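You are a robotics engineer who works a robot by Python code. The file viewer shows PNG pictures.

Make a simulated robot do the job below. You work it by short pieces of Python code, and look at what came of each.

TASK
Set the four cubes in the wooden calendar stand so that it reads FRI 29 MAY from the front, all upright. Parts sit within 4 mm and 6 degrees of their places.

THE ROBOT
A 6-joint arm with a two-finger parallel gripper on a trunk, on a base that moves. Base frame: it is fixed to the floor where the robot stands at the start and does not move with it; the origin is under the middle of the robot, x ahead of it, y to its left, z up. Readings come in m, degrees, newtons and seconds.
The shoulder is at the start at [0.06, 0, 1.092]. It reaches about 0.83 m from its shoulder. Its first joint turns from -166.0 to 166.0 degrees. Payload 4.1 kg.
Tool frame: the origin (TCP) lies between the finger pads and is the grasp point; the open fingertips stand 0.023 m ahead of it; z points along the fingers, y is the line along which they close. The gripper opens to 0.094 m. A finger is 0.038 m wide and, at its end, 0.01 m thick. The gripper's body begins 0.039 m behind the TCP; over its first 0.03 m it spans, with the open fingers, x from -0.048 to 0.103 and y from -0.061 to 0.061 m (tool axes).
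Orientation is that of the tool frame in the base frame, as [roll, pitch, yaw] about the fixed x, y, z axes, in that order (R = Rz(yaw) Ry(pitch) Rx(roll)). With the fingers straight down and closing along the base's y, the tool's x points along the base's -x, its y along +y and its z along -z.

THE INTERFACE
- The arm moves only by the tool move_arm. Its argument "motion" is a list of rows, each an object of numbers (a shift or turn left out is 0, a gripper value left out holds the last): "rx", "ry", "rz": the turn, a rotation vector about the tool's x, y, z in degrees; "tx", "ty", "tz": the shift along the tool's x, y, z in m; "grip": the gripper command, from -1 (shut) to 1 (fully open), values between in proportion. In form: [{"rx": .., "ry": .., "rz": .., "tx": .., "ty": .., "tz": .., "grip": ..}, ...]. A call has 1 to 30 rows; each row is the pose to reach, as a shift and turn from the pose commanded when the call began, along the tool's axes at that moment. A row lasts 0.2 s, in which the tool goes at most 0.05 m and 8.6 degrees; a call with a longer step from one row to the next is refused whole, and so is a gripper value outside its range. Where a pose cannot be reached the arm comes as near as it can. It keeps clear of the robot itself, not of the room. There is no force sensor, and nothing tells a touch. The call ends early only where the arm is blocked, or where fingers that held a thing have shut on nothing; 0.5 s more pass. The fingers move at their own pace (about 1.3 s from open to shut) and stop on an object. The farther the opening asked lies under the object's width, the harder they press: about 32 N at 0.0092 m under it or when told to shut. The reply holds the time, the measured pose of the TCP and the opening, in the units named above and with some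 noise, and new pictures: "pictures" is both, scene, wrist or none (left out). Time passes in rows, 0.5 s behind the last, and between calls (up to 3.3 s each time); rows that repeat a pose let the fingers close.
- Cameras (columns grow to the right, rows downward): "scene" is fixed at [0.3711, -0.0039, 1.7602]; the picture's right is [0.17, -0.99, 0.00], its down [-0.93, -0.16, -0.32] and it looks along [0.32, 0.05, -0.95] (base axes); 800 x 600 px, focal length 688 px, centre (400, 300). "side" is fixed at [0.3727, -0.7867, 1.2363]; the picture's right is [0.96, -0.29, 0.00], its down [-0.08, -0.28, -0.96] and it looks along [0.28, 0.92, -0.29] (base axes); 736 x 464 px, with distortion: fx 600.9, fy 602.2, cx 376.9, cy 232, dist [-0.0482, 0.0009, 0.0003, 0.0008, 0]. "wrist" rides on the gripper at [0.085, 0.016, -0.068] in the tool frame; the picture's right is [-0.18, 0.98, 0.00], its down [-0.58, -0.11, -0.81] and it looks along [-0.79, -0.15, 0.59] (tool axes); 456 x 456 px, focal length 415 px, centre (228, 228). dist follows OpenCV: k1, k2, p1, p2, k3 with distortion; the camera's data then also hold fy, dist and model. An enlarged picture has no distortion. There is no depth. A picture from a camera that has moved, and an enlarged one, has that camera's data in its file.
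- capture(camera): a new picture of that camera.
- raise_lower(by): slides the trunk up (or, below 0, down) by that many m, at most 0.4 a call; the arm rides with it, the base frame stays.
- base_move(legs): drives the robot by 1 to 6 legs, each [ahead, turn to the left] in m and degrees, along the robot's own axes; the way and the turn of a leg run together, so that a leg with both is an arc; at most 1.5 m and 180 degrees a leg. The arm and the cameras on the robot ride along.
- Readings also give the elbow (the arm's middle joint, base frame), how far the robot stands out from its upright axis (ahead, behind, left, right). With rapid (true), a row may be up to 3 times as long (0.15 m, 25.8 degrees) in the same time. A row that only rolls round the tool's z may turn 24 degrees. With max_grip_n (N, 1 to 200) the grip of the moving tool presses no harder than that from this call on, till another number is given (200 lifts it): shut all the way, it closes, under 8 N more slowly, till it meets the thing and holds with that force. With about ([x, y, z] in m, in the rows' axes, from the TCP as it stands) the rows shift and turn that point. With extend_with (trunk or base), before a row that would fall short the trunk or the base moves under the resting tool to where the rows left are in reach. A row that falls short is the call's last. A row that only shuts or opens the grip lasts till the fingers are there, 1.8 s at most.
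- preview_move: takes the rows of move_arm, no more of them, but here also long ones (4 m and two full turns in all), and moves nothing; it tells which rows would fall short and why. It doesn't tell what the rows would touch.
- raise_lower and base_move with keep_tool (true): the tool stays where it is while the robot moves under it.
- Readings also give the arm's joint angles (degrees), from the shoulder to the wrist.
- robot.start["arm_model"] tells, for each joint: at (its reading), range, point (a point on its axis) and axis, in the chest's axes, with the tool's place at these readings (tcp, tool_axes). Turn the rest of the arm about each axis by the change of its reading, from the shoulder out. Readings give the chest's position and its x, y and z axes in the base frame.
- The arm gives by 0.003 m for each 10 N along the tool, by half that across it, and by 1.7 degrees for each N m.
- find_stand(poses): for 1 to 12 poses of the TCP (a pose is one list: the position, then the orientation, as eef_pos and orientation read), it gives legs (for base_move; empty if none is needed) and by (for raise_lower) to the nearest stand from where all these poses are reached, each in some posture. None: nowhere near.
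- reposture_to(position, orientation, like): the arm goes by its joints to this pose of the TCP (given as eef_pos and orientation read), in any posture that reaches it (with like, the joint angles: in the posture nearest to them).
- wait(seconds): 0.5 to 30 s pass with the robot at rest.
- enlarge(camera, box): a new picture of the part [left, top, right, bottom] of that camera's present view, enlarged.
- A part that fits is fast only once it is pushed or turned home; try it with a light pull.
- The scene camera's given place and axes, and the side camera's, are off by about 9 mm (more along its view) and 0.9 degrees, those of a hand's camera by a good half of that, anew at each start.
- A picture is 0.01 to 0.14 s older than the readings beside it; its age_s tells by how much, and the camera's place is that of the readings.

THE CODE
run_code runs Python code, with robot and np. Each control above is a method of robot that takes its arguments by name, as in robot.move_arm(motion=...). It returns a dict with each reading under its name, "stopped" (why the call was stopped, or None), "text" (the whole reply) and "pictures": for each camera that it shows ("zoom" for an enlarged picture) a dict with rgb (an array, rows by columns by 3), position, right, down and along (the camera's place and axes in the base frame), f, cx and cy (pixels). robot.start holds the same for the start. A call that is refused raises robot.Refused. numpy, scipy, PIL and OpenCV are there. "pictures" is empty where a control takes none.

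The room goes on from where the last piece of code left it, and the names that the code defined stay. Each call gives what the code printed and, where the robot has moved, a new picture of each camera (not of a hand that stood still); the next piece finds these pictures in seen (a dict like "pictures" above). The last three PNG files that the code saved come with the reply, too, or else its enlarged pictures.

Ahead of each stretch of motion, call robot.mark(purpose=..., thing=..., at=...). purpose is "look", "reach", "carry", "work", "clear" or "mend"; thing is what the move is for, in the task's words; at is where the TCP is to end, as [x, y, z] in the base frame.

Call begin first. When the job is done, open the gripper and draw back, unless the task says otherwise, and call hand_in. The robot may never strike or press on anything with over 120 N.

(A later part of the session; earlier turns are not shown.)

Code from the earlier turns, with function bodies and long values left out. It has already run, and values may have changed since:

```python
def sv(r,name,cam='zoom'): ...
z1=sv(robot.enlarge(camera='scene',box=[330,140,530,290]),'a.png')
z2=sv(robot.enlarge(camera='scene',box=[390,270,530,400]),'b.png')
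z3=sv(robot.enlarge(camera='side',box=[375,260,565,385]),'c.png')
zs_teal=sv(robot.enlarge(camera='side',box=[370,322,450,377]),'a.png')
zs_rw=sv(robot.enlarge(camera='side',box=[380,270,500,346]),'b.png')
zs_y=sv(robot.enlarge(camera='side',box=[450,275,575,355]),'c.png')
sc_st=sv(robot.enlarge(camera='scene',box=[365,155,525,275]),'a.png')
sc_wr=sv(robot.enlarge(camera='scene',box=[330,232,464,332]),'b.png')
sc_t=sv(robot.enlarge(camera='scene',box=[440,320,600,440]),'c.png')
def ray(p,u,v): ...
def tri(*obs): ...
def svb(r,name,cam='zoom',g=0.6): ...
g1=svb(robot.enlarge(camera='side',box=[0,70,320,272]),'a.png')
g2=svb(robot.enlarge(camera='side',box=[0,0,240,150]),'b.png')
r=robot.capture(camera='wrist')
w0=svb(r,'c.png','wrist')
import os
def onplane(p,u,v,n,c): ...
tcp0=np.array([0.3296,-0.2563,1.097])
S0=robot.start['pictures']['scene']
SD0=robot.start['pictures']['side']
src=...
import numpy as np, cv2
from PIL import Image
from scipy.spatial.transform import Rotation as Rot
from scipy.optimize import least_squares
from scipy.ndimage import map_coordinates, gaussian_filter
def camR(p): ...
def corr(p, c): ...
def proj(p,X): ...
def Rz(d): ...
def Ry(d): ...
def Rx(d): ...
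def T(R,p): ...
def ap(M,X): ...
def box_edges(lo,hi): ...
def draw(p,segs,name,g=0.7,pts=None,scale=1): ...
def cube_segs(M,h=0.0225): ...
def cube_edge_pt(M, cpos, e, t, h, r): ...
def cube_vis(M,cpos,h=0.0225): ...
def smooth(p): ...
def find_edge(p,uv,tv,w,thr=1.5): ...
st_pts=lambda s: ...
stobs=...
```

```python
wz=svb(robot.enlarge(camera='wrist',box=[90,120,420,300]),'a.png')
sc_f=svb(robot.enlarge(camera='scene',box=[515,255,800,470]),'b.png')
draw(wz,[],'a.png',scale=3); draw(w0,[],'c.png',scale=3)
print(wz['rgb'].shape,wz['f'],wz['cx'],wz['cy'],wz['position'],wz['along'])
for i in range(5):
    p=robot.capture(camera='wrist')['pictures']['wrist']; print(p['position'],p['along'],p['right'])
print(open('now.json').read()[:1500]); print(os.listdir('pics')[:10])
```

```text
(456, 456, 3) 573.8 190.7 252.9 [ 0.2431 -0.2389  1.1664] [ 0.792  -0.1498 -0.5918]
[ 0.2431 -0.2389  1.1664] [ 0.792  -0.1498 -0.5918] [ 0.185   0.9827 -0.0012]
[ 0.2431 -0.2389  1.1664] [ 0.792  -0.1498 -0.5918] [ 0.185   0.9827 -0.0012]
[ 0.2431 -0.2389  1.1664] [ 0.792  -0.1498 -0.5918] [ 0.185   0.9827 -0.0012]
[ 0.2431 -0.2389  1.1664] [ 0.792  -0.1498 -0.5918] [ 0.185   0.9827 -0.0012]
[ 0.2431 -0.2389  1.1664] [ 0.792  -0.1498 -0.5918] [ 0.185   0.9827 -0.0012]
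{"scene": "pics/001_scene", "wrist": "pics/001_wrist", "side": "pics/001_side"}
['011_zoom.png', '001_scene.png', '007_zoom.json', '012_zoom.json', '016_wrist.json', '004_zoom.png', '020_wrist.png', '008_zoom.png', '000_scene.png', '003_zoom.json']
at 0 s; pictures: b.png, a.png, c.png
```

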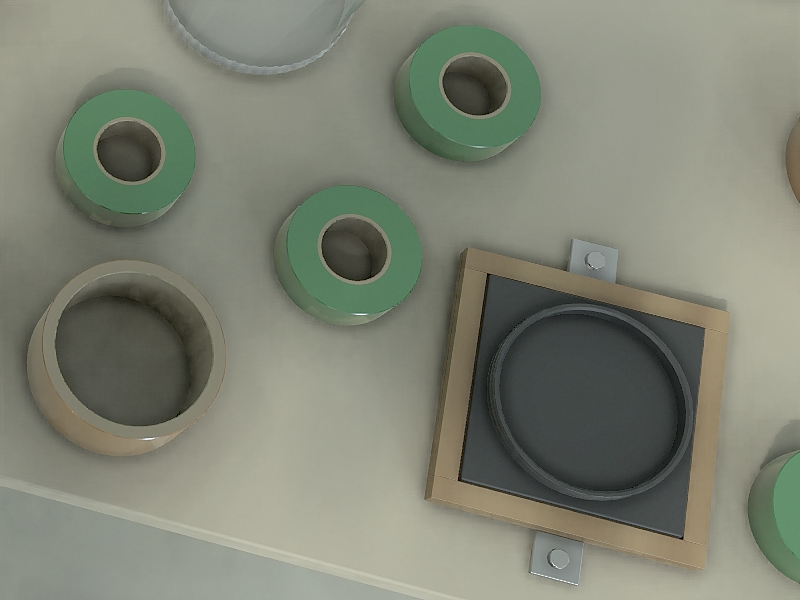

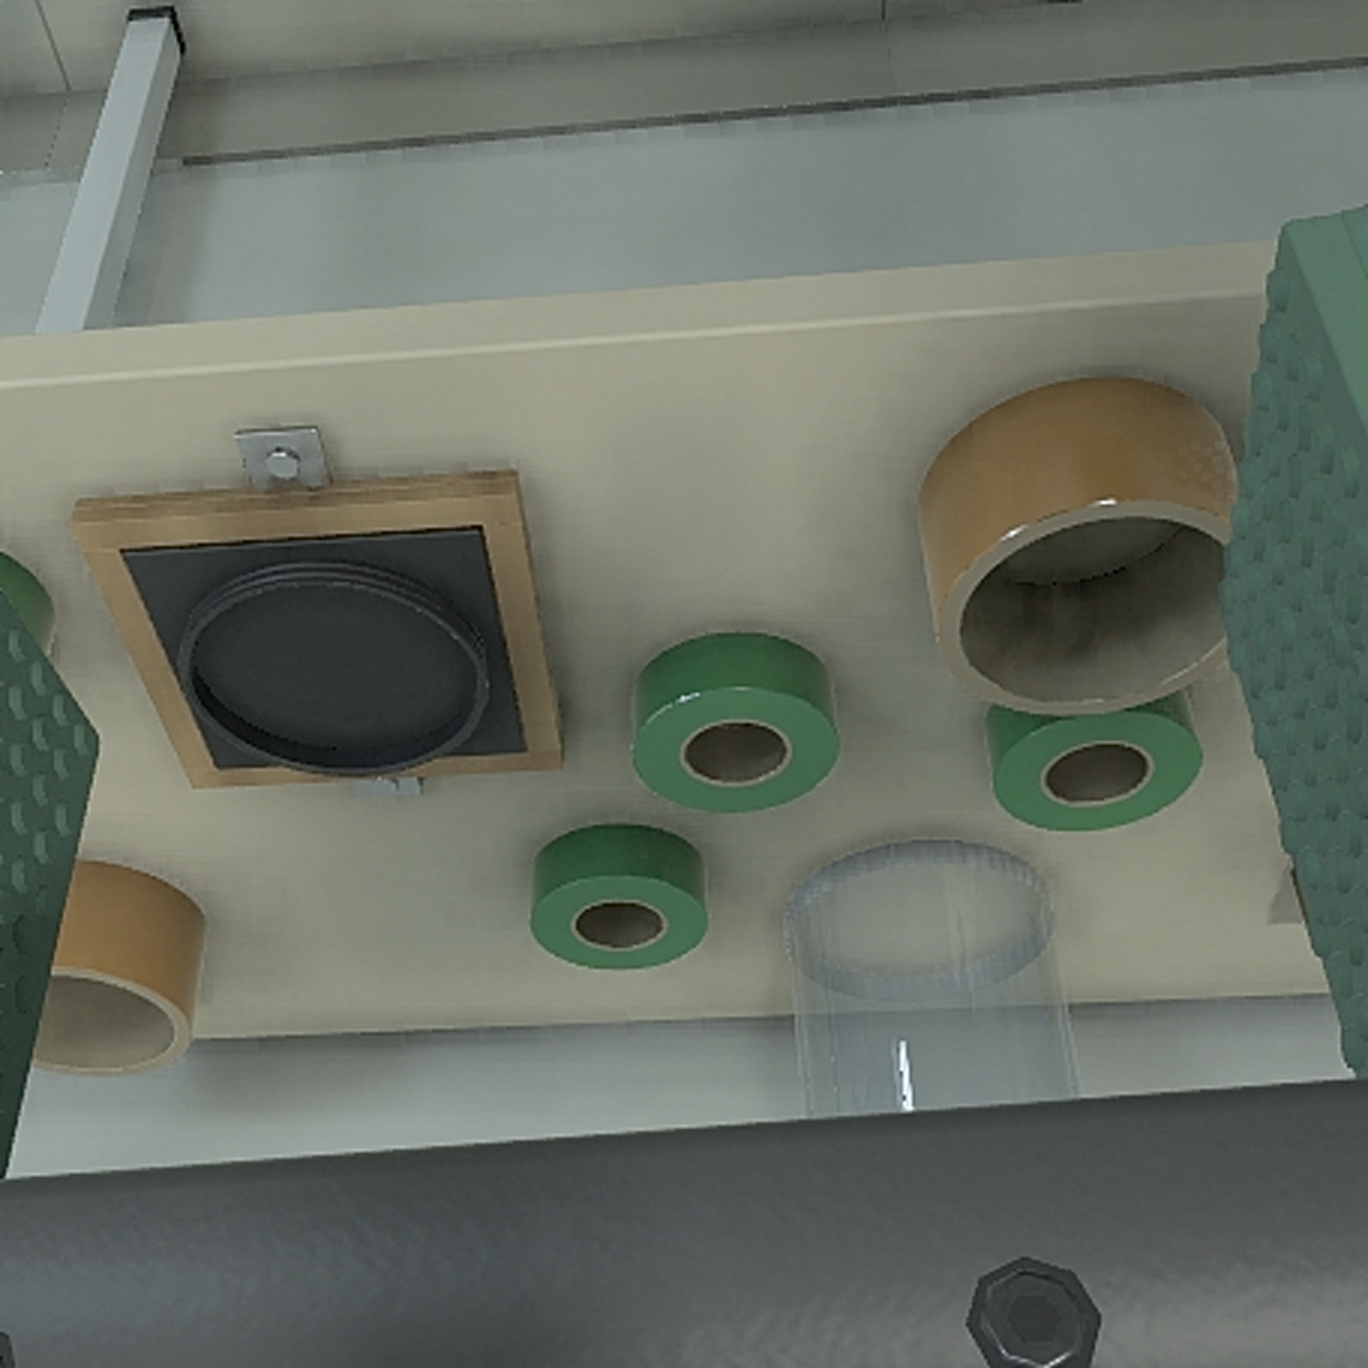

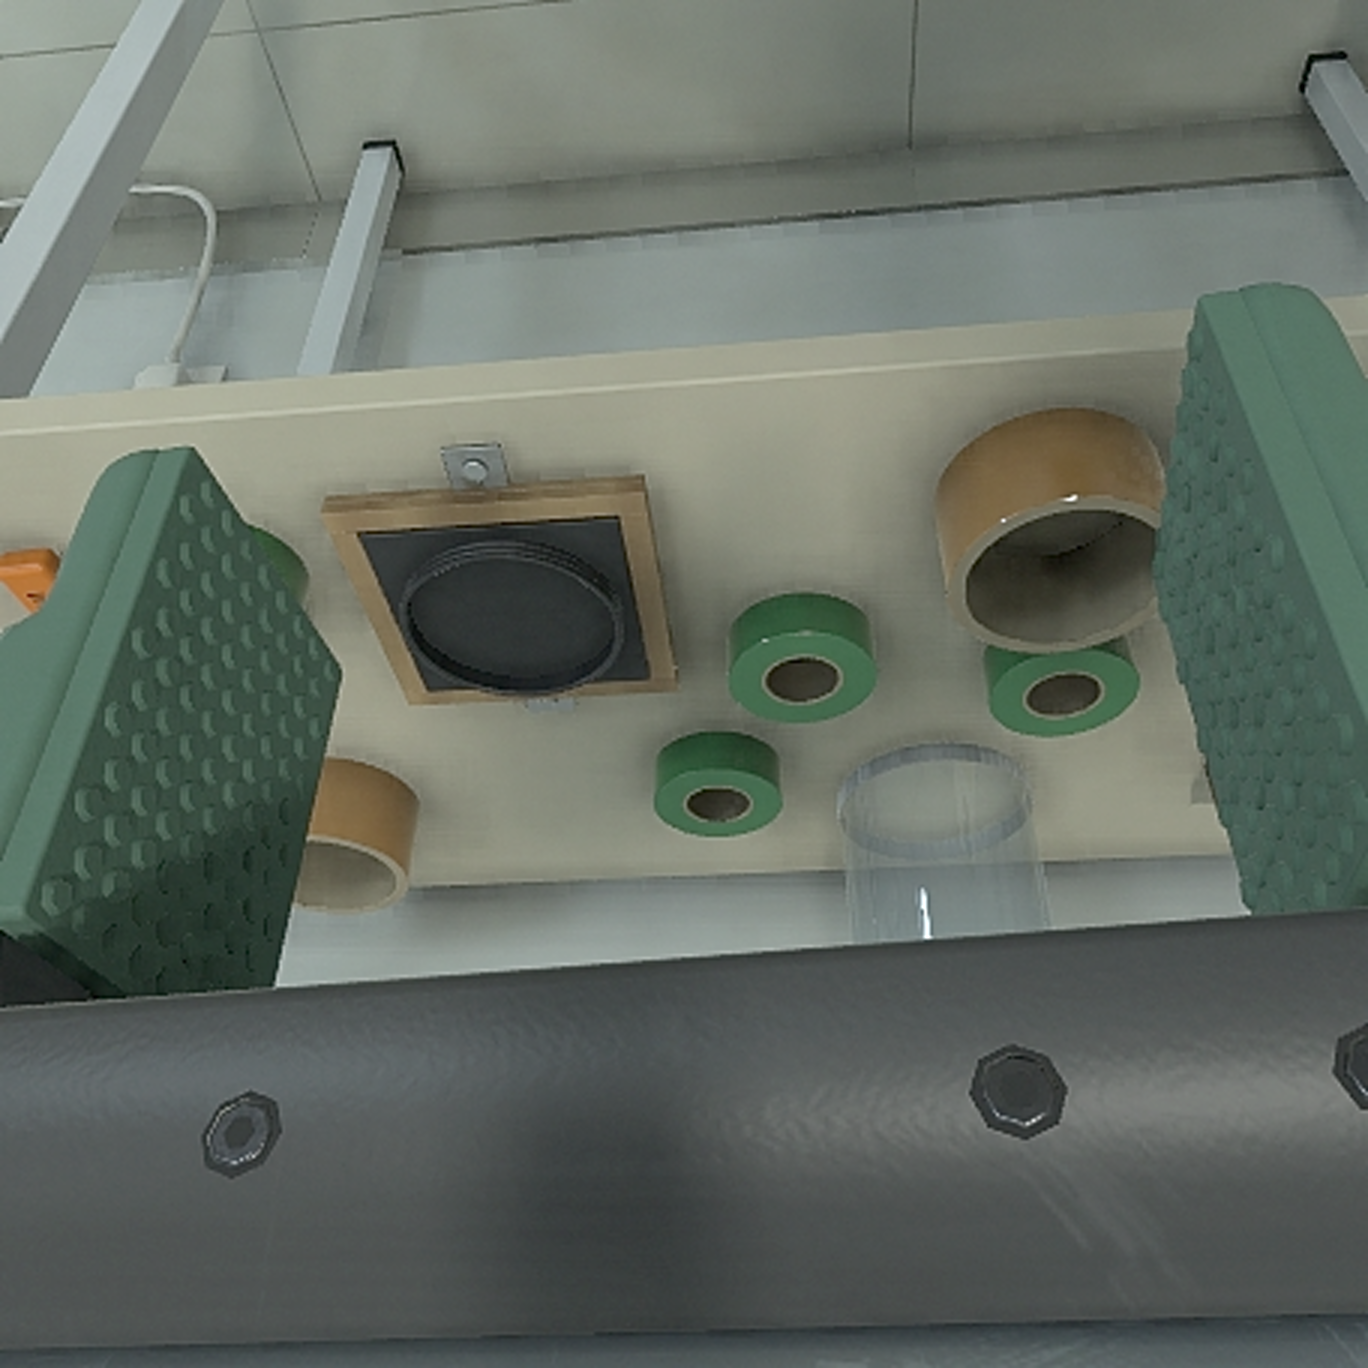

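```python
src2='''
P={};PR={};OBS=[]
def par(n,v,s): P[n]=np.atleast_1d(np.array(v,float)).copy(); PR[n]=(P[n].copy(),np.ones(len(P[n]))*np.array(s,float))
TOOL={}
def toolM(k,Q=None):
    Q=Q or P; d=Q['n_'+k]; M=TOOL[k]; return T(Rot.from_rotvec(d[3:]).as_matrix()@M[:3,:3],M[:3,3]+d[:3])
def readM(r): return T(Rot.from_euler('xyz',r['orientation'],degrees=True).as_matrix(),r['eef_pos'])
def addtool(k,M): TOOL[k]=M; par('n_'+k,np.zeros(6),[.0005]*3+[.0012]*3)
def tag(p,c,k=None): p['_c']=c;p['_k']=k; return p
def cam(p,Q=None):
    Q=Q or P
    if p['_c']=='wrist':
        M=toolM(p['_k'],Q)@WC; q=dict(p); q['position']=M[:3,3]; q['right'],q['down'],q['along']=M[:3,:3].T
        return corr(q,Q['wrist'])
    q=corr(p,Q[p['_c']])
    return corr(q,Q['m_'+p['_k']]) if p['_k'] else q
def obs_pt(p,fn,uv,s,name=''): OBS.append((name,lambda Q:((proj(cam(p,Q),fn(Q))-np.atleast_2d(uv))/s).ravel()))
def solve(free=None,verbose=True,only=None):
    ks=free or list(P); x0=np.concatenate([(P[k]-PR[k][0])/PR[k][1] for k in ks]); ob=[o for o in OBS if only is None or only(o[0])]
    def un(x):
        Q=dict(P);i=0
        for k in ks: n=len(P[k]);Q[k]=PR[k][0]+x[i:i+n]*PR[k][1];i+=n
        return Q
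    def rob(r): return np.sign(r)*np.sqrt(2*(np.sqrt(1+r*r)-1))
    def f(x):
        Q=un(x); return np.concatenate([rob(o(Q)) for n,o in ob]+[x])
    s=least_squares(f,x0,x_scale='jac',max_nfev=25); P.update(un(s.x))
    C=np.sqrt(np.diag(np.linalg.inv(s.jac.T@s.jac)));i=0;SG={}
    for k in ks: n=len(P[k]);SG[k]=C[i:i+n]*PR[k][1];i+=n
    if verbose: print('cost',s.cost,'bad',[(n,round(float(np.sqrt(np.mean(o(P)**2))),1)) for n,o in ob if np.sqrt(np.mean(o(P)**2))>1.5])
    return SG
def tabcube(n): return lambda Q:T(Rz(Q[n][2]),[Q[n][0],Q[n][1],Q['zt'][0]+Q['h'][0]])
def standM(Q=None):
    Q=Q or P; return T(Rz(Q['stand'][2]),[Q['stand'][0],Q['stand'][1],Q['zt'][0]])
def obs_lines(p,fn,w,s,name,mask=None,thr=1.5,ns=9,minn=4):
    # fn(Q,cpos) -> list of (A,B); finds each line in the picture, keeps two end points of it
    OBS[:]=[o for o in OBS if o[0]!=name]
    c=cam(p); L=fn(P,c['position']); idx=[];UV=[];allp=[]
    for i,(A,B) in enumerate(L):
        a,b=proj(c,[A,B]); pts=[]
        if np.linalg.norm(b-a)<15: continue
        for t in np.linspace(.12,.88,ns):
            uv=a+t*(b-a)
            if mask is not None and not mask(uv,A+t*(B-A),c): continue
            e=find_edge(p,uv,b-a,w,thr)
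            if e: pts.append((t,(e[0]-uv)@e[1],e[1]))
        if len(pts)<minn: continue
        t=np.array([q[0] for q in pts]);d=np.array([q[1] for q in pts]);n=pts[0][2];best=None
        for j in range(len(t)):
            for k in range(j+1,len(t)):
                m=np.abs(d-(d[j]+(d[k]-d[j])*(t-t[j])/(t[k]-t[j])))<0.6
                if best is None or m.sum()>best.sum(): best=m
        if best.sum()<minn: continue
        co=np.polyfit(t[best],d[best],1)
        for tt in (t[best].min(),t[best].max()): idx.append(i);UV.append(a+tt*(b-a)+np.polyval(co,tt)*n)
    UV=np.array(UV)
    def res(Q):
        c=cam(p,Q);L=np.array(fn(Q,c['position']));a=proj(c,L[idx,0]);b=proj(c,L[idx,1]);t=(b-a)/np.linalg.norm(b-a,axis=1)[:,None]
        return (t[:,0]*(UV-a)[:,1]-t[:,1]*(UV-a)[:,0])/s
    if len(idx): OBS.append((name,res))
    return list(UV)
def obs_cube(p,Mf,w,s,name,mask=None,inner=False,**kw):
    es=[e for e in cube_vis(Mf(P),cam(p)['position']) if inner or e[3]==1]
    def fn(Q,cp):
        M=Mf(Q);h,r=Q['h'];out=[]
        for e in es:
            m=cube_edge_pt(M,cp,e,0,h,r);out.append((m-h*M[:3,e[0]],m+h*M[:3,e[0]]))
        return out
    return obs_lines(p,fn,w,s,name,mask,**kw)
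'''
open('lib2.py','w').write(src2); exec(src2)
M0=readM(robot.start); ws=robot.start['pictures']['wrist']
print(np.linalg.inv(M0)@T(camR(ws),ws['position']), ws['position'])
WC=np.linalg.inv(M0)@T(camR(ws),ws['position'])
addtool('0',T(camR(w0),w0['position'])@np.linalg.inv(WC))
par('scene',np.zeros(6),[.006,.006,.01,.01,.01,.01]);par('side',np.zeros(6),[.006,.006,.01,.01,.01,.01]);par('wrist',np.zeros(6),[.003,.003,.005,.006,.006,.006])
par('zt',.812,.05);par('h',[.0225,.0015],[.002,.0002]);par('stand',[.8,0,-5.5],[.1,.1,10])
DK=['D','L','H','F','d','l','fl','a','hp','hl'];par('dim',[.032,.1,.038,.030,.024,.092,.008,.046,.03,.012],.005)
for p in (sc_st,sc_wr,sc_t,sc_f,z1,z2,S0): tag(p,'scene')
for p in (zs_y,zs_rw,zs_teal,z3,g1,g2,SD0): tag(p,'side')
tag(w0,'wrist','0');tag(wz,'wrist','0')
stobs=[o for o in stobs if not(o[1] is zs_y and o[0] in('BR','FR'))]+[('BR',zs_y,524.5,312.5),('FR',zs_y,308,334)]
for n,p,u,v in stobs: obs_pt(p,lambda Q,n=n:ap(standM(Q),st_pts(dict(zip(DK,Q['dim'])))[n]),[u,v],1.5,'st'+n)
free={'g1':[(sc_f,129.5,151),(wz,1096/3,772/3),(z3,469,423.5)],'g2':[(sc_f,354,248.5),(wz,736/3,753/3),(SD0,520.5,431)],'g3':[(sc_f,475,85),(wz,619/3,925/3),(SD0,627,444)],
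'scr':[(sc_f,559,558),(wz,281/3,464/3)],'f1':[(sc_f,458,481),(wz,483/3,526/3)],'f2':[(sc_f,685,540),(wz,119/3,549/3)],'f3':[(sc_f,487,273),(wz,527/3,752/3)],'f4':[(sc_f,706,328),(wz,215/3,768/3)],'tFL':[(S0,242,353),(SD0,325,282)]}
for k,o in free.items():
    par('p'+k,tri(*o)[0],.1)
    for p,u,v in o: obs_pt(p,lambda Q,k=k:Q['p'+k],[u,v],1.0,k)
par('tip',[.0185,.023,0],[.0007,.0005,.0005])
def tipf(k,sx,sy,w,out=0): return lambda Q:ap(toolM(k,Q),[sx*Q['tip'][0],sy*(w/2+Q['tip'][2]+out),Q['tip'][1]])
for sx,sy,u,v in [(1,-1,192,446),(-1,-1,343,672),(1,1,1197,295),(-1,1,1153,570)]: obs_pt(w0,tipf('0',sx,sy,.094),[u/3,v/3],1.5,'tipw')
for sx,u,v in [(1,307,441),(-1,425,431)]: obs_pt(g1,tipf('0',sx,-1,.094,.006),[u,v],3,'tips')
for n,v in dict(Y=[.881,.009,-14],W=[.733,.11,11],R=[.688,.008,14],C=[.62,-.086,-28.5]).items(): par(n,v,[.1,.1,20])
cor={'Y':(z1,[(437,89),(546,128),(503,225),(392,183)]),'W':(z1,[(64,427),(186,423),(190,535),(64,538)]),'C':(z2,[(518,314),(637,402),(553,515),(431,424)]),'R':(z2,[(190,71),(334,59),(350,193),(203,206)])}
for n,(p,uv) in cor.items(): obs_pt(p,lambda Q,n=n:ap(tabcube(n)(Q),(Q['h'][0]-.0005)*np.array([[1,1,1],[1,-1,1],[-1,-1,1],[-1,1,1]])),uv,3,'man'+n)
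SG=solve()
views={'Y':[sc_st,zs_y],'W':[sc_wr,zs_rw],'R':[sc_wr,zs_rw],'C':[sc_t,zs_teal]}
for w in (7,4):
    got={}
    for n,ps in views.items():
        for p in ps: got.setdefault(id(p),[]).extend(obs_cube(p,tabcube(n),w,.8,'e'+n+p['_c']))
    SG=solve()
for k in ['scene','side','wrist','zt','h','stand','dim','tip','Y','W','R','C']: print(k,P[k],SG[k])
segs=sum([cube_segs(tabcube(n)(P),P['h'][0]) for n in 'YWRC'],[])
draw(cam(sc_wr),segs,'a.png',pts=got[id(sc_wr)]);draw(cam(zs_rw),segs,'b.png',pts=got[id(zs_rw)])
```

```text
[[-0.1833 -0.582  -0.7923  0.0865]
 [ 0.9831 -0.1075 -0.1484  0.0166]
 [ 0.0012 -0.8061  0.5918 -0.0699]
 [ 0.      0.      0.      1.    ]] [ 0.2431 -0.2389  1.1664]
cost 20.147189010251513 bad []
cost 89.16409848626242 bad [('eYscene', 2.0), ('eYside', 3.1), ('eWside', 3.8), ('eRscene', 2.3)]
cost 48.15056982084529 bad [('eWside', 1.6)]
scene [-0.001  -0.0079 -0.0005  0.0038 -0.0177 -0.0037] [0.0032 0.0035 0.0053 0.0025 0.0025 0.0041]
side [-0.0093  0.0012  0.0105 -0.0044 -0.001  -0.0087] [0.0028 0.0011 0.0046 0.0009 0.0042 0.0015]
wrist [-0.0012 -0.0037 -0.0033  0.0097 -0.0056 -0.0007] [0.0007 0.0007 0.0013 0.003  0.0045 0.0035]
zt [0.8015] [0.0027]
h [0.0223 0.0014] [0.0002 0.0002]
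stand [ 0.811   0.0252 -5.1458] [0.0047 0.0034 0.2618]
dim [0.0309 0.0983 0.0354 0.0284 0.0232 0.0903 0.0085 0.0447 0.0284 0.0112] [0.0004 0.0009 0.0004 0.0003 0.0003 0.0008 0.0005 0.0004 0.0004 0.0005]
tip [0.0184 0.0229 0.0002] [0.0003 0.0005 0.0004]
Y [  0.8902   0.033  -13.8665] [0.0053 0.0036 0.3329]
W [ 0.7394  0.1347 11.2553] [0.0043 0.004  0.3141]
R [ 0.6989  0.025  15.3217] [0.0038 0.0032 0.319 ]
C [  0.6252  -0.0663 -28.3009] [0.003  0.0026 0.2947]
at 0 s; pictures: a.png, b.png
```

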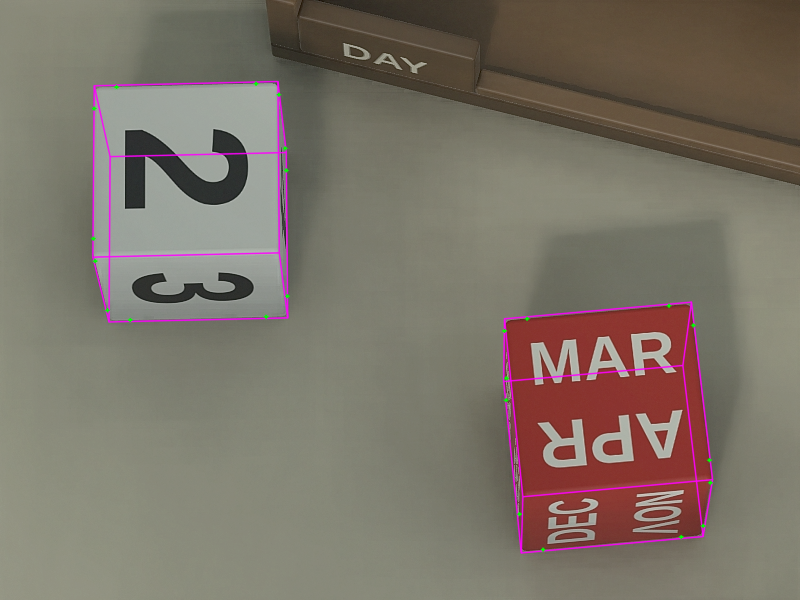

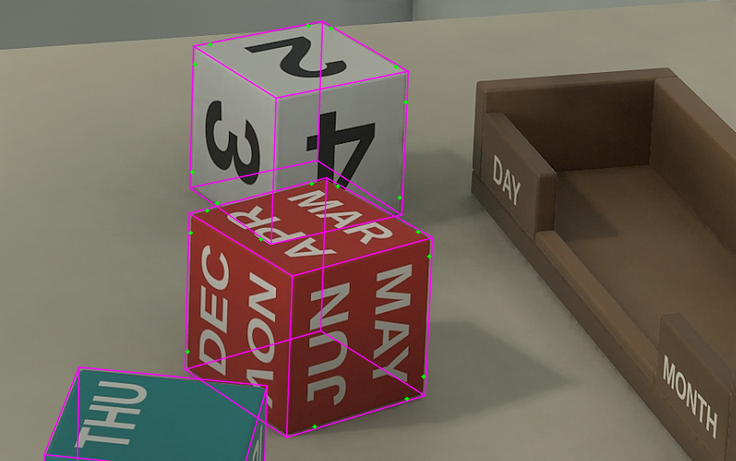

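```python
e1=tag(svb(robot.enlarge(camera='scene',box=[100,330,500,600]),'a.png'),'scene')
e2=tag(svb(robot.enlarge(camera='scene',box=[490,160,690,310]),'b.png'),'scene')
e3=tag(svb(robot.enlarge(camera='side',box=[420,230,736,440]),'c.png'),'side')
Mi=np.linalg.inv(toolM('0'))
for n,p,u,v,y in [('fingTopL',g1,289,302,-.061),('fingTopR',g1,416,294,-.061),('railBL',g1,266,258,-.05),('railBR',g1,432,250,-.05),('boxBR',g1,492,209,-.012),('boxBR',g1,492,209,-.02),('boxTR',g1,484,108,-.012),('camL',g1,0,126,.016),('camB',g1,63,163,.005),('camR',g1,103,125,.02),('camT',g1,45,66,.016),('wrL',g2,282,200,0),('wrR',g2,600,230,0),('w5R',g2,612,20,0),('w5L',g2,225,0,0)]:
    print(n,ap(Mi,onplane(cam(p),u,v,[0,1,0],tcp0[1]+y)))
print(cam(w0)['position'],ap(Mi,cam(w0)['position']))
print('cab',tri((cam(S0),222,452),(cam(SD0),251,293)))
```

```text
fingTopL [ 0.0181 -0.0616 -0.0279]
fingTopR [-0.0211 -0.0615 -0.0281]
railBL [ 0.0248 -0.0506 -0.0405]
railBR [-0.0271 -0.0505 -0.0405]
boxBR [-0.0484 -0.0125 -0.0469]
boxBR [-0.0483 -0.0205 -0.0483]
boxTR [-0.0482 -0.0125 -0.0835]
camL [ 0.113   0.0152 -0.0781]
camB [ 0.0928  0.0043 -0.0662]
camR [ 0.082   0.0193 -0.0772]
camT [ 0.0962  0.0153 -0.0981]
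wrL [ 0.0383 -0.0006 -0.1241]
wrR [-0.0401 -0.0005 -0.1164]
w5R [-0.0474 -0.0005 -0.1702]
w5L [ 0.0454 -0.0007 -0.1722]
[ 0.2381 -0.2392  1.1654] [ 0.0915  0.0163 -0.0688]
cab (array([0.4442, 0.2759, 0.7974]), [np.float64(0.0003776735012309666), np.float64(0.00037767350123106926)])
at 0 s; pictures: a.png, b.png, c.png
```

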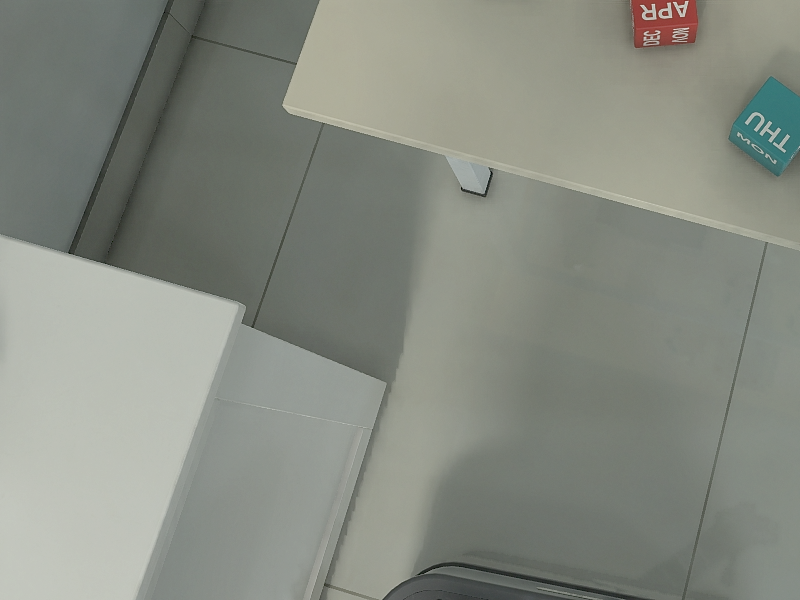

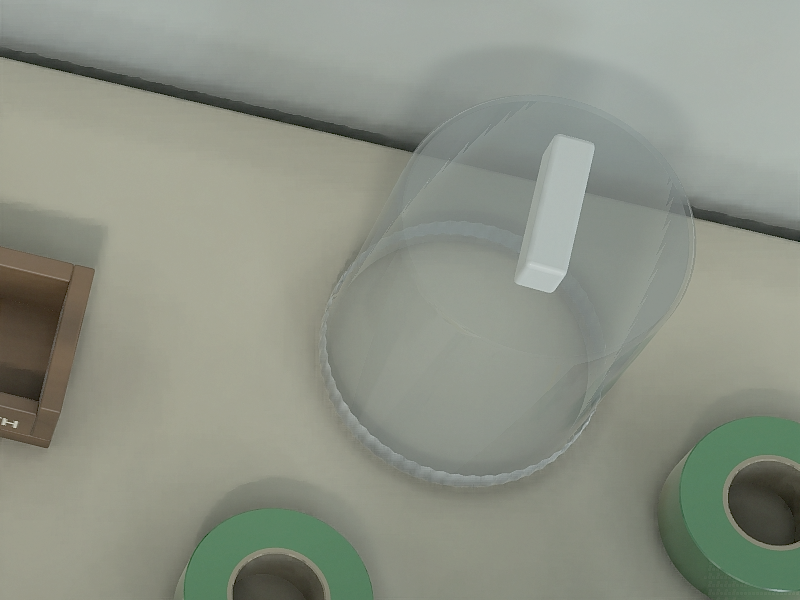

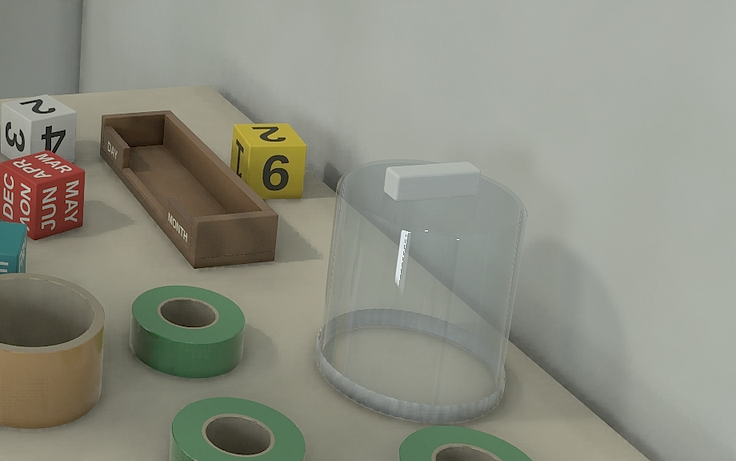

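```python
src3='''
AM=robot.start['arm_model']; JI=[0,1,3,4,5,6]
q0=np.array(AM['at'])[JI]; JP=np.array(AM['point'])[JI]; JA=np.array(AM['axis'])[JI]; JA/=np.linalg.norm(JA,axis=1)[:,None]; JR=np.array(AM['range'])[JI]
T0=T(np.diag([-1.,1,-1]),AM['tcp'])
def rv(a,t):
    K=np.array([[0,-a[2],a[1]],[a[2],0,-a[0]],[-a[1],a[0],0]]); return np.eye(3)+np.sin(t)*K+(1-np.cos(t))*K@K
def fk(q,CH,full=False):
    M=CH.copy();pts=[];ax=[]
    for i in range(6):
        pts.append(ap(M,JP[i]));ax.append(M[:3,:3]@JA[i]);R=rv(JA[i],np.radians(q[i]-q0[i]));M=M@T(R,JP[i]-R@JP[i])
    return (M@T0,np.array(pts),np.array(ax)) if full else M@T0
def ik(M,CH,q,it=60):
    q=np.array(q,float)
    for _ in range(it):
        F,pts,ax=fk(q,CH,True); e=np.r_[M[:3,3]-F[:3,3],.2*Rot.from_matrix(M[:3,:3]@F[:3,:3].T).as_rotvec()]
        if np.linalg.norm(e)<2e-5: break
        J=np.r_[np.cross(ax,F[:3,3]-pts).T,.2*ax.T]; d=np.degrees(np.linalg.solve(J.T@J+1e-5*np.eye(6),J.T@e)); q=np.clip(q+d*min(1,15/np.abs(d).max()),JR[:,0],JR[:,1])
    return q,np.linalg.norm(e)
def ikall(M,CH):
    out=[]
    for j4 in(-100,0,100):
      for j5 in(-50,50):
        for j6 in(-110,0,110):
            q,e=ik(M,CH,[0,30,90,j4,j5,j6],40)
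            if e<1e-4 and not any(np.abs(q-o).max()<2 for o in out): out.append(q)
    return out
def toolR(az,tilt):
    # az: where the hand camera lies; tilt>0: the hand leans toward its camera's side
    return Rz(az)@Ry(tilt)@np.diag([1.,-1,-1])
def boxpts(lo,hi,s=.004):
    g=[np.linspace(a,b,max(2,int(abs(b-a)/s)+1)) for a,b in zip(lo,hi)];X=np.stack(np.meshgrid(*g),-1).reshape(-1,3)
    return X[((X==np.array(lo))|(X==np.array(hi))).any(1)]
_ang=np.linspace(0,2*np.pi,40)
GFIX={'rail':boxpts([-.028,-.061,-.1],[.028,.061,-.039]),'box':boxpts([-.049,-.022,-.085],[-.028,.022,-.046]),
 'cam':ap(T(WC[:3,:3],[.0965,.018,-.08]),boxpts([-.02,-.014,-.012],[.02,.014,.012])),
 'wrist':np.array([[r*np.cos(a),r*np.sin(a),z] for a in _ang for z,r in [(-.1,.036),(-.11,.05),(-.125,.05),(-.14,.05),(-.16,.055),(-.18,.055),(-.2,.055),(-.22,.055)]])}
def gparts(w):
    d=dict(GFIX); f=np.r_[boxpts([-.019,w/2,.0],[.019,w/2+.01,.023],.002),boxpts([-.02,w/2,-.039],[.02,w/2+.014,.003],.002)]
    d['fing']=np.r_[f,f*[1,-1,1]]; return d
def sdbox(M,lo,hi):
    c=(np.array(lo)+hi)/2;h=np.abs(np.array(hi)-lo)/2;Mi=np.linalg.inv(M)
    def f(X):
        q=np.abs(ap(Mi,X)-c)-h; return np.linalg.norm(np.maximum(q,0),axis=1)+np.minimum(q.max(1),0)
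    return f
def sdcyl(x,y,r,zt):
    def f(X):
        q=np.stack([np.hypot(X[:,0]-x,X[:,1]-y)-r,X[:,2]-zt],1); return np.linalg.norm(np.maximum(q,0),axis=1)+np.minimum(q.max(1),0)
    return f
def stboxes(Q=None):
    D,L,H,F,d,l,fl,a,hp,hl=(Q or P)['dim']
    return dict(floor=([-F,-L,0],[D,L,fl]),back=([d,-l,fl],[D,l,H]),left=([-F,l,fl],[D,L,H]),right=([-F,-L,fl],[D,-l,H]),day=([-F,a,fl],[-d,l,hp]),mon=([-F,-l,fl],[-d,-a,hp]),lip=([-F,-a,fl],[-d,a,hl]))
def stsegs(): return [(ap(standM(),A),ap(standM(),B)) for lo,hi in stboxes().values() for A,B in box_edges(lo,hi)]
def world(cubes):
    S=standM();W={k:sdbox(S,*b) for k,b in stboxes().items()};h=.0225
    W['table']=sdbox(S,[-.255,-1,-.03],[.13,.24,0]);W['wall']=sdbox(S,[WALLX,-2,-1],[.5,2,2])
    for k,v in CYL.items(): W[k]=sdcyl(*v)
    for k,M in cubes.items(): W[k]=sdbox(M,[-h]*3,[h]*3)
    return W
def clear(M,w,W,n=4,held=None):
    gp=gparts(w)
    if held is not None: gp['held']=ap(held,boxpts([-.0225]*3,[.0225]*3,.003))
    o=sorted((round(float(f(ap(M,X)).min())*1000,1),g,k) for g,X in gp.items() for k,f in W.items()); return o[:n]
inv=np.linalg.inv
'''
open('lib3.py','w').write(src3); exec(src3)
zt=P['zt'][0]; Si=inv(standM())
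print('jar',onplane(cam(e2),463,355,[0,0,1],zt+.003),onplane(cam(e2),319,345,[0,0,1],zt+.003),tri((cam(e2),560,201),(cam(e3),433,170)))
print('tape',tri((cam(sc_t),607,301),(cam(SD0),423,375)),onplane(cam(sc_t),442,301,[0,0,1],zt+.048))
print('tab back',ap(Si,onplane(cam(e2),0,57,[0,0,1],zt)),ap(Si,onplane(cam(e2),800,241,[0,0,1],zt)),ap(Si,P['ptFL']),P['pg1'],P['pg2'])
print('leg',onplane(cam(e1),487,195,[0,0,1],0),'cab',onplane(cam(e1),140,600,[0,0,1],.797),'base',[onplane(cam(e1),450,562,[0,0,1],z) for z in(.1,.3)])
```

```text
jar [ 0.8368 -0.2188  0.8045] [ 0.8317 -0.1652  0.8045] (array([ 0.8366, -0.2169,  0.9318]), [np.float64(0.0005211365287321061), np.float64(0.0005211365287323175)])
tape (array([ 0.6129, -0.1658,  0.8486]), [np.float64(6.98853988924297e-05), np.float64(6.98853988928606e-05)]) [ 0.6051 -0.1221  0.8495]
tab back [ 0.1284 -0.0442  0.    ] [ 0.1291 -0.3571  0.    ] [-0.248   0.2364 -0.    ] [ 0.7217 -0.1572  0.8252] [ 0.6896 -0.2732  0.8254]
leg [0.6879 0.2305 0.    ] cab [0.2491 0.2934 0.797 ] base [array([0.2562, 0.1737, 0.1   ]), array([0.2708, 0.1526, 0.3   ])]
at 0 s; pictures: none, as the robot has not moved
```

```python
WALLX=.135
CYL=dict(jar=(.8367,-.218,.055,zt+.118),jarh=(.8367,-.218,.028,zt+.133),tape=(.613,-.166,.046,zt+.049),g1=(.722,-.157,.035,zt+.025),g2=(.69,-.273,.035,zt+.025))
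CR={'Y':np.array([[0,1,0],[1,0,0],[0,0,-1.]]).T,'W':np.array([[0,0,-1],[1,0,0],[0,-1,0.]]).T,'R':np.array([[0,1,0],[0,0,1],[1,0,0.]]).T,'C':Rz(180)}
def c0(n,Q=None): return tabcube(n)(Q or P)@T(CR[n],[0,0,0])
def slot(y,dz=0,dx=0): return standM()@T(np.eye(3),[dx,y,P['dim'][6]+.0225+dz])
def cgrasp(R,pt,sx): return T(R,np.array(pt)-R@[sx*.019,0,.023])
SL=dict(C=.0683,W=.0228,Y=-.0228,R=-.0683)
C0={n:c0(n) for n in 'YWRC'}
print('Y1')
for a in (40,45,50):
    Mp=tabcube('Y')(P)@cgrasp(toolR(0,-a),[-.012,0,-.005],-1); G=inv(C0['Y'])@Mp
    Ms=T(Rz(240),[.655,.2,zt+.0225])@T(Ry(90),[0,0,0])@T(CR['Y'],[0,0,0])
    W=world({k:C0[k] for k in 'WRC'}); print(a,clear(Mp,.07,W,3),clear(Ms@G,.07,W,3))
print('R')
for f in (35,40,45):
  for c in(.014,.019):
    G=cgrasp(toolR(90,f),[0,c,.0225-.015],1); W=world({k:C0[k] for k in 'WC'})
    print(f,c,clear(C0['R']@G,.065,W,3),clear(slot(SL['R'])@G,.055,W,4))
print('W')
for f in (35,40,45):
    G=cgrasp(toolR(180,f),[-.012,0,.002],1)
    print(f,clear(C0['W']@G,.058,world({'Y':Ms}),3),clear(slot(SL['W']+.003)@G,.058,world({'Y':Ms,'C':C0['C'],'R':slot(SL['R'])}),3))
print('Y2')
W=world({'W':slot(SL['W']),'C':C0['C'],'R':slot(SL['R'])})
for f in (25,30,35,40):
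    G=cgrasp(toolR(270,f),[0,-.017,.0225-.015],1); print(f,clear(Ms@G,.065,W,3),clear(slot(SL['Y'])@G,.055,W,6))
for f in (40,45):
    G=cgrasp(toolR(90,-f),[0,-.017,.0225-.015],-1); print(-f,clear(Ms@G,.065,W,3),clear(slot(SL['Y'])@G,.055,W,8))
```

```text
Y1
40 [(9.0, 'fing', 'back'), (17.3, 'fing', 'table'), (23.6, 'rail', 'back')] [(-6.8, 'cam', 'table'), (5.4, 'fing', 'table'), (25.0, 'fing', 'W')]
45 [(6.2, 'fing', 'back'), (17.3, 'fing', 'table'), (19.4, 'rail', 'back')] [(7.6, 'cam', 'table'), (7.6, 'fing', 'table'), (25.0, 'fing', 'W')]
50 [(3.4, 'fing', 'back'), (14.9, 'rail', 'back'), (15.8, 'rail', 'left')] [(10.1, 'fing', 'table'), (22.3, 'cam', 'table'), (25.0, 'fing', 'W')]
R
35 0.014 [(-0.8, 'box', 'day'), (5.2, 'fing', 'table'), (6.2, 'box', 'back')] [(3.0, 'fing', 'back'), (10.1, 'fing', 'mon'), (23.1, 'fing', 'right'), (28.2, 'cam', 'left')]
35 0.019 [(0.3, 'box', 'day'), (7.7, 'wrist', 'wall'), (10.1, 'rail', 'W')] [(3.0, 'fing', 'back'), (10.1, 'fing', 'mon'), (26.0, 'fing', 'right'), (27.4, 'cam', 'left')]
40 0.014 [(1.4, 'box', 'day'), (7.2, 'fing', 'table'), (10.1, 'rail', 'W')] [(3.0, 'fing', 'back'), (10.1, 'fing', 'mon'), (16.1, 'cam', 'left'), (17.7, 'cam', 'back')]
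40 0.019 [(5.4, 'box', 'day'), (10.3, 'rail', 'W'), (12.2, 'fing', 'table')] [(3.0, 'fing', 'back'), (10.1, 'fing', 'mon'), (15.2, 'cam', 'left'), (17.7, 'cam', 'back')]
45 0.014 [(8.8, 'box', 'day'), (9.5, 'fing', 'table'), (10.6, 'rail', 'W')] [(3.0, 'fing', 'back'), (5.7, 'cam', 'left'), (5.9, 'cam', 'back'), (10.1, 'fing', 'mon')]
45 0.019 [(12.6, 'rail', 'W'), (13.8, 'box', 'day'), (14.5, 'fing', 'table')] [(3.0, 'cam', 'left'), (3.0, 'fing', 'back'), (5.9, 'cam', 'back'), (10.1, 'fing', 'mon')]
W
35 [(-2.6, 'fing', 'day'), (3.2, 'fing', 'table'), (4.1, 'fing', 'left')] [(11.8, 'fing', 'day'), (18.2, 'fing', 'back'), (24.5, 'fing', 'floor')]
40 [(-2.5, 'fing', 'day'), (4.1, 'fing', 'left'), (5.2, 'fing', 'table')] [(11.6, 'fing', 'day'), (20.7, 'fing', 'back'), (24.5, 'fing', 'floor')]
45 [(-2.1, 'fing', 'day'), (4.5, 'fing', 'left'), (6.6, 'fing', 'floor')] [(11.2, 'fing', 'day'), (23.2, 'fing', 'back'), (24.1, 'fing', 'left')]
Y2
25 [(5.1, 'fing', 'table'), (7.0, 'box', 'table'), (23.1, 'rail', 'table')] [(3.0, 'fing', 'back'), (5.0, 'fing', 'R'), (7.6, 'fing', 'W'), (11.2, 'fing', 'mon'), (27.3, 'fing', 'lip'), (29.5, 'cam', 'jar')]
30 [(6.6, 'fing', 'table'), (15.4, 'box', 'table'), (29.8, 'rail', 'table')] [(3.0, 'fing', 'back'), (5.0, 'fing', 'R'), (9.6, 'fing', 'W'), (11.2, 'fing', 'mon'), (26.5, 'cam', 'jar'), (27.3, 'fing', 'lip')]
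35 [(8.4, 'fing', 'table'), (23.8, 'box', 'table'), (36.6, 'rail', 'table')] [(3.0, 'fing', 'back'), (5.0, 'fing', 'R'), (11.2, 'fing', 'mon'), (12.3, 'fing', 'W'), (22.9, 'cam', 'jar'), (27.3, 'fing', 'lip')]
40 [(10.4, 'fing', 'table'), (32.2, 'box', 'table'), (43.3, 'rail', 'table')] [(3.0, 'fing', 'back'), (5.0, 'fing', 'R'), (11.2, 'fing', 'mon'), (15.3, 'fing', 'W'), (19.7, 'cam', 'jar'), (26.7, 'rail', 'R')]
-40 [(10.4, 'fing', 'table'), (35.6, 'cam', 'table'), (43.3, 'rail', 'table')] [(3.0, 'fing', 'back'), (5.0, 'fing', 'R'), (11.2, 'fing', 'mon'), (15.3, 'fing', 'W'), (24.7, 'box', 'R'), (26.7, 'rail', 'R'), (27.3, 'fing', 'lip'), (30.0, 'fing', 'floor')]
-45 [(12.6, 'fing', 'table'), (42.1, 'cam', 'table'), (50.1, 'rail', 'table')] [(3.0, 'fing', 'back'), (5.0, 'fing', 'R'), (11.2, 'fing', 'mon'), (18.5, 'fing', 'W'), (22.3, 'box', 'R'), (22.5, 'rail', 'R'), (23.4, 'wrist', 'jar'), (27.3, 'fing', 'lip')]
at 0 s; pictures: none, as the robot has not moved
```

```python
for f in (40,45):
  for pt in([-.004,0,.012],[-.006,0,.012],[-.002,0,.006],[-.006,0,.008],[-.009,0,.012]):
    G=cgrasp(toolR(180,f),pt,-1)
    print(f,pt,clear(C0['W']@G,.058,world({'Y':Ms}),2),clear(slot(SL['W']+.003)@G,.058,world({'Y':Ms,'C':C0['C'],'R':slot(SL['R'])}),2))
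GY1=inv(C0['Y'])@tabcube('Y')(P)@cgrasp(toolR(0,-47),[-.008,0,-.004],-1)
GR=cgrasp(toolR(90,43),[0,.016,.0075],1); GW=cgrasp(toolR(180,45),[-.005,0,.009],-1)
GY2=cgrasp(toolR(270,35),[0,-.017,.0075],1); GC=T(toolR(90,0),[0,0,.0225-.014+.023])
keys=[C0['Y']@GY1,Ms@GY1,C0['R']@GR,slot(SL['R'])@GR,C0['W']@GW,slot(SL['W'])@GW,Ms@GY2,slot(SL['Y'])@GY2,C0['C']@GC,slot(SL['C'])@GC]
for x,y,hd,z in [(.255,-.03,-13,1.092),(.255,-.03,-13,1.0),(.25,-.13,-30,1.0)]:
    CH=T(Rz(hd),[x,y,z]);print(x,y,hd,z)
    for n,M in zip('Y1 Yset R Rpl W Wpl Y2 Ypl C Cpl'.split(),keys): print(' ',n,[o.round().astype(int).tolist() for o in ikall(M,CH)])
```

```text
40 [-0.004, 0, 0.012] [(5.2, 'fing', 'left'), (10.7, 'fing', 'day')] [(-2.2, 'fing', 'day'), (8.7, 'fing', 'lip')]
40 [-0.006, 0, 0.012] [(6.6, 'fing', 'left'), (12.5, 'fing', 'day')] [(-2.1, 'fing', 'day'), (9.9, 'fing', 'lip')]
40 [-0.002, 0, 0.006] [(5.4, 'fing', 'left'), (10.2, 'fing', 'day')] [(-2.4, 'fing', 'day'), (2.9, 'fing', 'lip')]
40 [-0.006, 0, 0.008] [(6.9, 'fing', 'left'), (13.0, 'fing', 'day')] [(-2.5, 'fing', 'day'), (6.9, 'fing', 'lip')]
40 [-0.009, 0, 0.012] [(9.1, 'fing', 'left'), (14.3, 'fing', 'day')] [(-0.8, 'fing', 'day'), (11.9, 'fing', 'lip')]
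45 [-0.004, 0, 0.012] [(6.0, 'fing', 'left'), (12.1, 'fing', 'day')] [(-2.1, 'fing', 'day'), (5.5, 'fing', 'lip')]
45 [-0.006, 0, 0.012] [(7.5, 'fing', 'left'), (13.2, 'fing', 'day')] [(-2.6, 'fing', 'day'), (6.6, 'fing', 'lip')]
45 [-0.002, 0, 0.006] [(6.1, 'fing', 'left'), (11.8, 'fing', 'day')] [(-2.4, 'fing', 'day'), (0.3, 'fing', 'lip')]
45 [-0.006, 0, 0.008] [(8.1, 'fing', 'left'), (14.5, 'fing', 'day')] [(-2.6, 'fing', 'day'), (3.8, 'fing', 'lip')]
45 [-0.009, 0, 0.012] [(10.2, 'fing', 'left'), (14.9, 'fing', 'day')] [(-2.4, 'fing', 'day'), (8.7, 'fing', 'lip')]
0.255 -0.03 -13 1.092
  Y1 [[-27, 52, 101, -128, 26, -29], [-27, 52, 101, 52, -26, 151]]
  Yset [[-37, 42, 134, -39, -40, 3]]
  R [[-25, 67, 70, -3, 90, -3]]
  Rpl [[-28, 56, 84, -44, 66, 139], [-28, 56, 84, 136, -66, -41]]
  W [[-19, 50, 101, -119, -54, -144], [-19, 50, 101, 61, 54, 36]]
  Wpl [[-30, 45, 122, 30, -33, -9], [-30, 45, 122, -151, 33, 171]]
  Y2 [[-56, 76, 55, -14, 103, -13]]
  Ypl [[-5, 50, 94, -132, -50, 50], [-5, 50, 94, 48, 50, -130]]
  C [[-9, 29, 135, 0, 16, -66]]
  Cpl [[-28, 51, 86, 0, 43, 110]]
0.255 -0.03 -13 1.0
  Y1 [[-27, 39, 105, -109, 21, -50], [-27, 39, 105, 71, -21, 130]]
  Yset [[-37, 23, 139, -54, -30, 22], [-36, 23, 139, 126, 30, -158]]
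  R [[-25, 55, 75, -3, 97, -3]]
  Rpl [[-28, 45, 87, -42, 72, 133], [-28, 45, 87, 138, -72, -47]]
  W [[-19, 37, 104, -125, -59, -134], [-19, 37, 104, 55, 59, 46]]
  Wpl [[-30, 28, 126, 43, -23, -25], [-30, 28, 126, -137, 23, 156]]
  Y2 [[-56, 63, 62, -15, 108, -15]]
  Ypl [[-5, 38, 96, -137, -57, 59], [-5, 38, 96, 43, 57, -121]]
  C [[-9, 12, 135, 0, 32, -66]]
  Cpl [[-28, 41, 86, 0, 53, 110]]
0.25 -0.13 -30 1.0
  Y1 [[-57, 46, 91, -83, 29, -68], [-57, 46, 91, 97, -29, 112]]
  Yset [[-70, 30, 125, -42, -21, 25], [-70, 30, 125, 138, 21, -155]]
  R [[-52, 64, 57, 5, 106, 6]]
  Rpl [[-56, 54, 69, 144, -84, -46], [-56, 54, 69, -36, 84, 134]]
  W [[-49, 42, 95, -120, -54, -124], [-49, 42, 95, 60, 54, 56]]
  Wpl [[-62, 35, 113, 77, -26, -47], [-62, 35, 113, -103, 26, 133]]
  Y2 []
  Ypl [[-35, 40, 93, -133, -51, 69], [-35, 40, 93, 47, 51, -111]]
  C [[-46, 15, 131, 0, 34, -46]]
  Cpl [[-56, 50, 69, 0, 61, 121]]
at 0 s; pictures: none, as the robot has not moved
```

```python
robot.mark(purpose='reach',thing='yellow number cube (9)',at=(C0['Y']@GY1)[:3,3].round(3).tolist())
r=robot.base_move(legs=[[0.24,-12]])
print(r['text']); print({k:v for k,v in r['pictures']['scene'].items() if k!='rgb'})
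```

```text
clock: 1.9
eef_pos: [0.5013, -0.3446, 1.0976]
orientation: [-179.9, -0.1, 167.9]
width: 0.0936
joint angles: [43.5, 4.0, 0.0, 114.1, 0.0, 61.8, -43.5]
elbow: [0.3187, -0.0834, 1.4001]
trunk travel left (down, up): [-0.522, 0.068]
robot x, y, heading: [0.2294, -0.0245, -12.0]
stands out: [0.384, 0.257, 0.268, 0.317]
chest position: [0.2326, -0.0248, 1.0923]
chest axes: [[0.9777, -0.21, -0.0005], [0.21, 0.9777, 0.0], [0.0004, -0.0001, 1.0]]
{'position': array([ 0.3711, -0.0039,  1.7602]), 'right': array([ 0.1681, -0.9858,  0.    ]), 'down': array([-0.9325, -0.159 , -0.3243]), 'along': array([ 0.3197,  0.0545, -0.9459]), 'f': 688.5, 'cx': 400.0, 'cy': 300.0, 'age_s': 0.11}
at 2 s; pictures: scene, wrist, side
```

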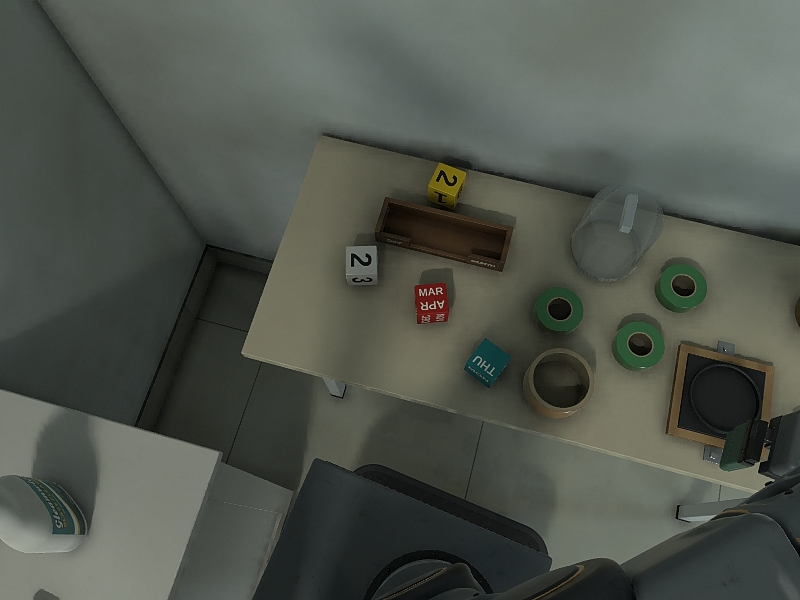

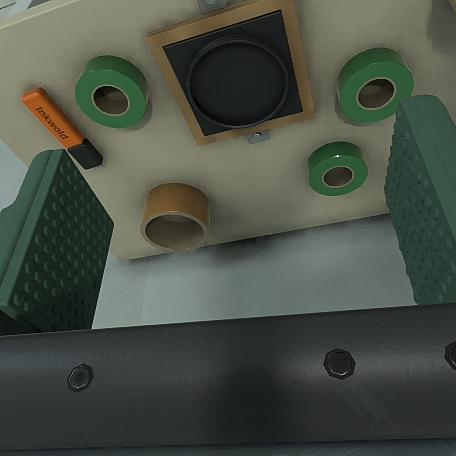

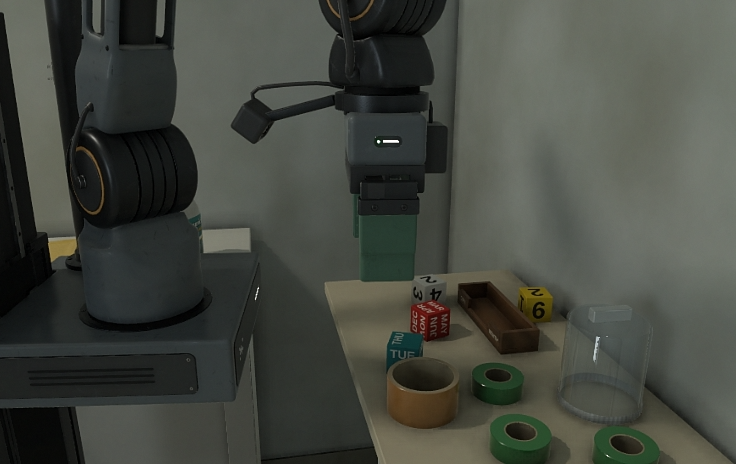

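```python
rb=r
w1=robot.capture(camera='wrist')['pictures']['wrist']
print(inv(readM(rb))@T(camR(w1),w1['position'])); print(inv(readM(rb))@T(camR(seen['wrist']),seen['wrist']['position']))
addtool('1',T(camR(w1),w1['position'])@inv(WC)); tag(w1,'wrist','1')
g3=tag(robot.enlarge(camera='side',box=[270,130,510,290])['pictures']['zoom'],'side')
def fsegs(M,w): return [(ap(M,A),ap(M,B)) for s in(1,-1) for A,B in box_edges([-.0185,s*w/2,-.028],[.0185,s*(w/2+.01),.023])]
draw(cam(w1),[],'a.png',pts=[proj(cam(w1),P['p'+k])[0] for k in ['g2','g3','f2','f3','f4']],scale=3)
draw(cam(g3),fsegs(toolM('1'),.094),'b.png',scale=2,g=.5)
draw(cam(g1),fsegs(toolM('0'),.094),'c.png',scale=2,g=.5)
```

```text
[[-0.1847 -0.5812 -0.7925  0.0854]
 [ 0.9828 -0.1092 -0.149   0.0169]
 [ 0.0001 -0.8064  0.5914 -0.069 ]
 [ 0.      0.      0.      1.    ]]
[[-0.1847 -0.5812 -0.7925  0.0854]
 [ 0.9828 -0.1092 -0.149   0.0169]
 [ 0.0001 -0.8064  0.5914 -0.069 ]
 [ 0.      0.      0.      1.    ]]
at 2 s; pictures: a.png, b.png, c.png
```

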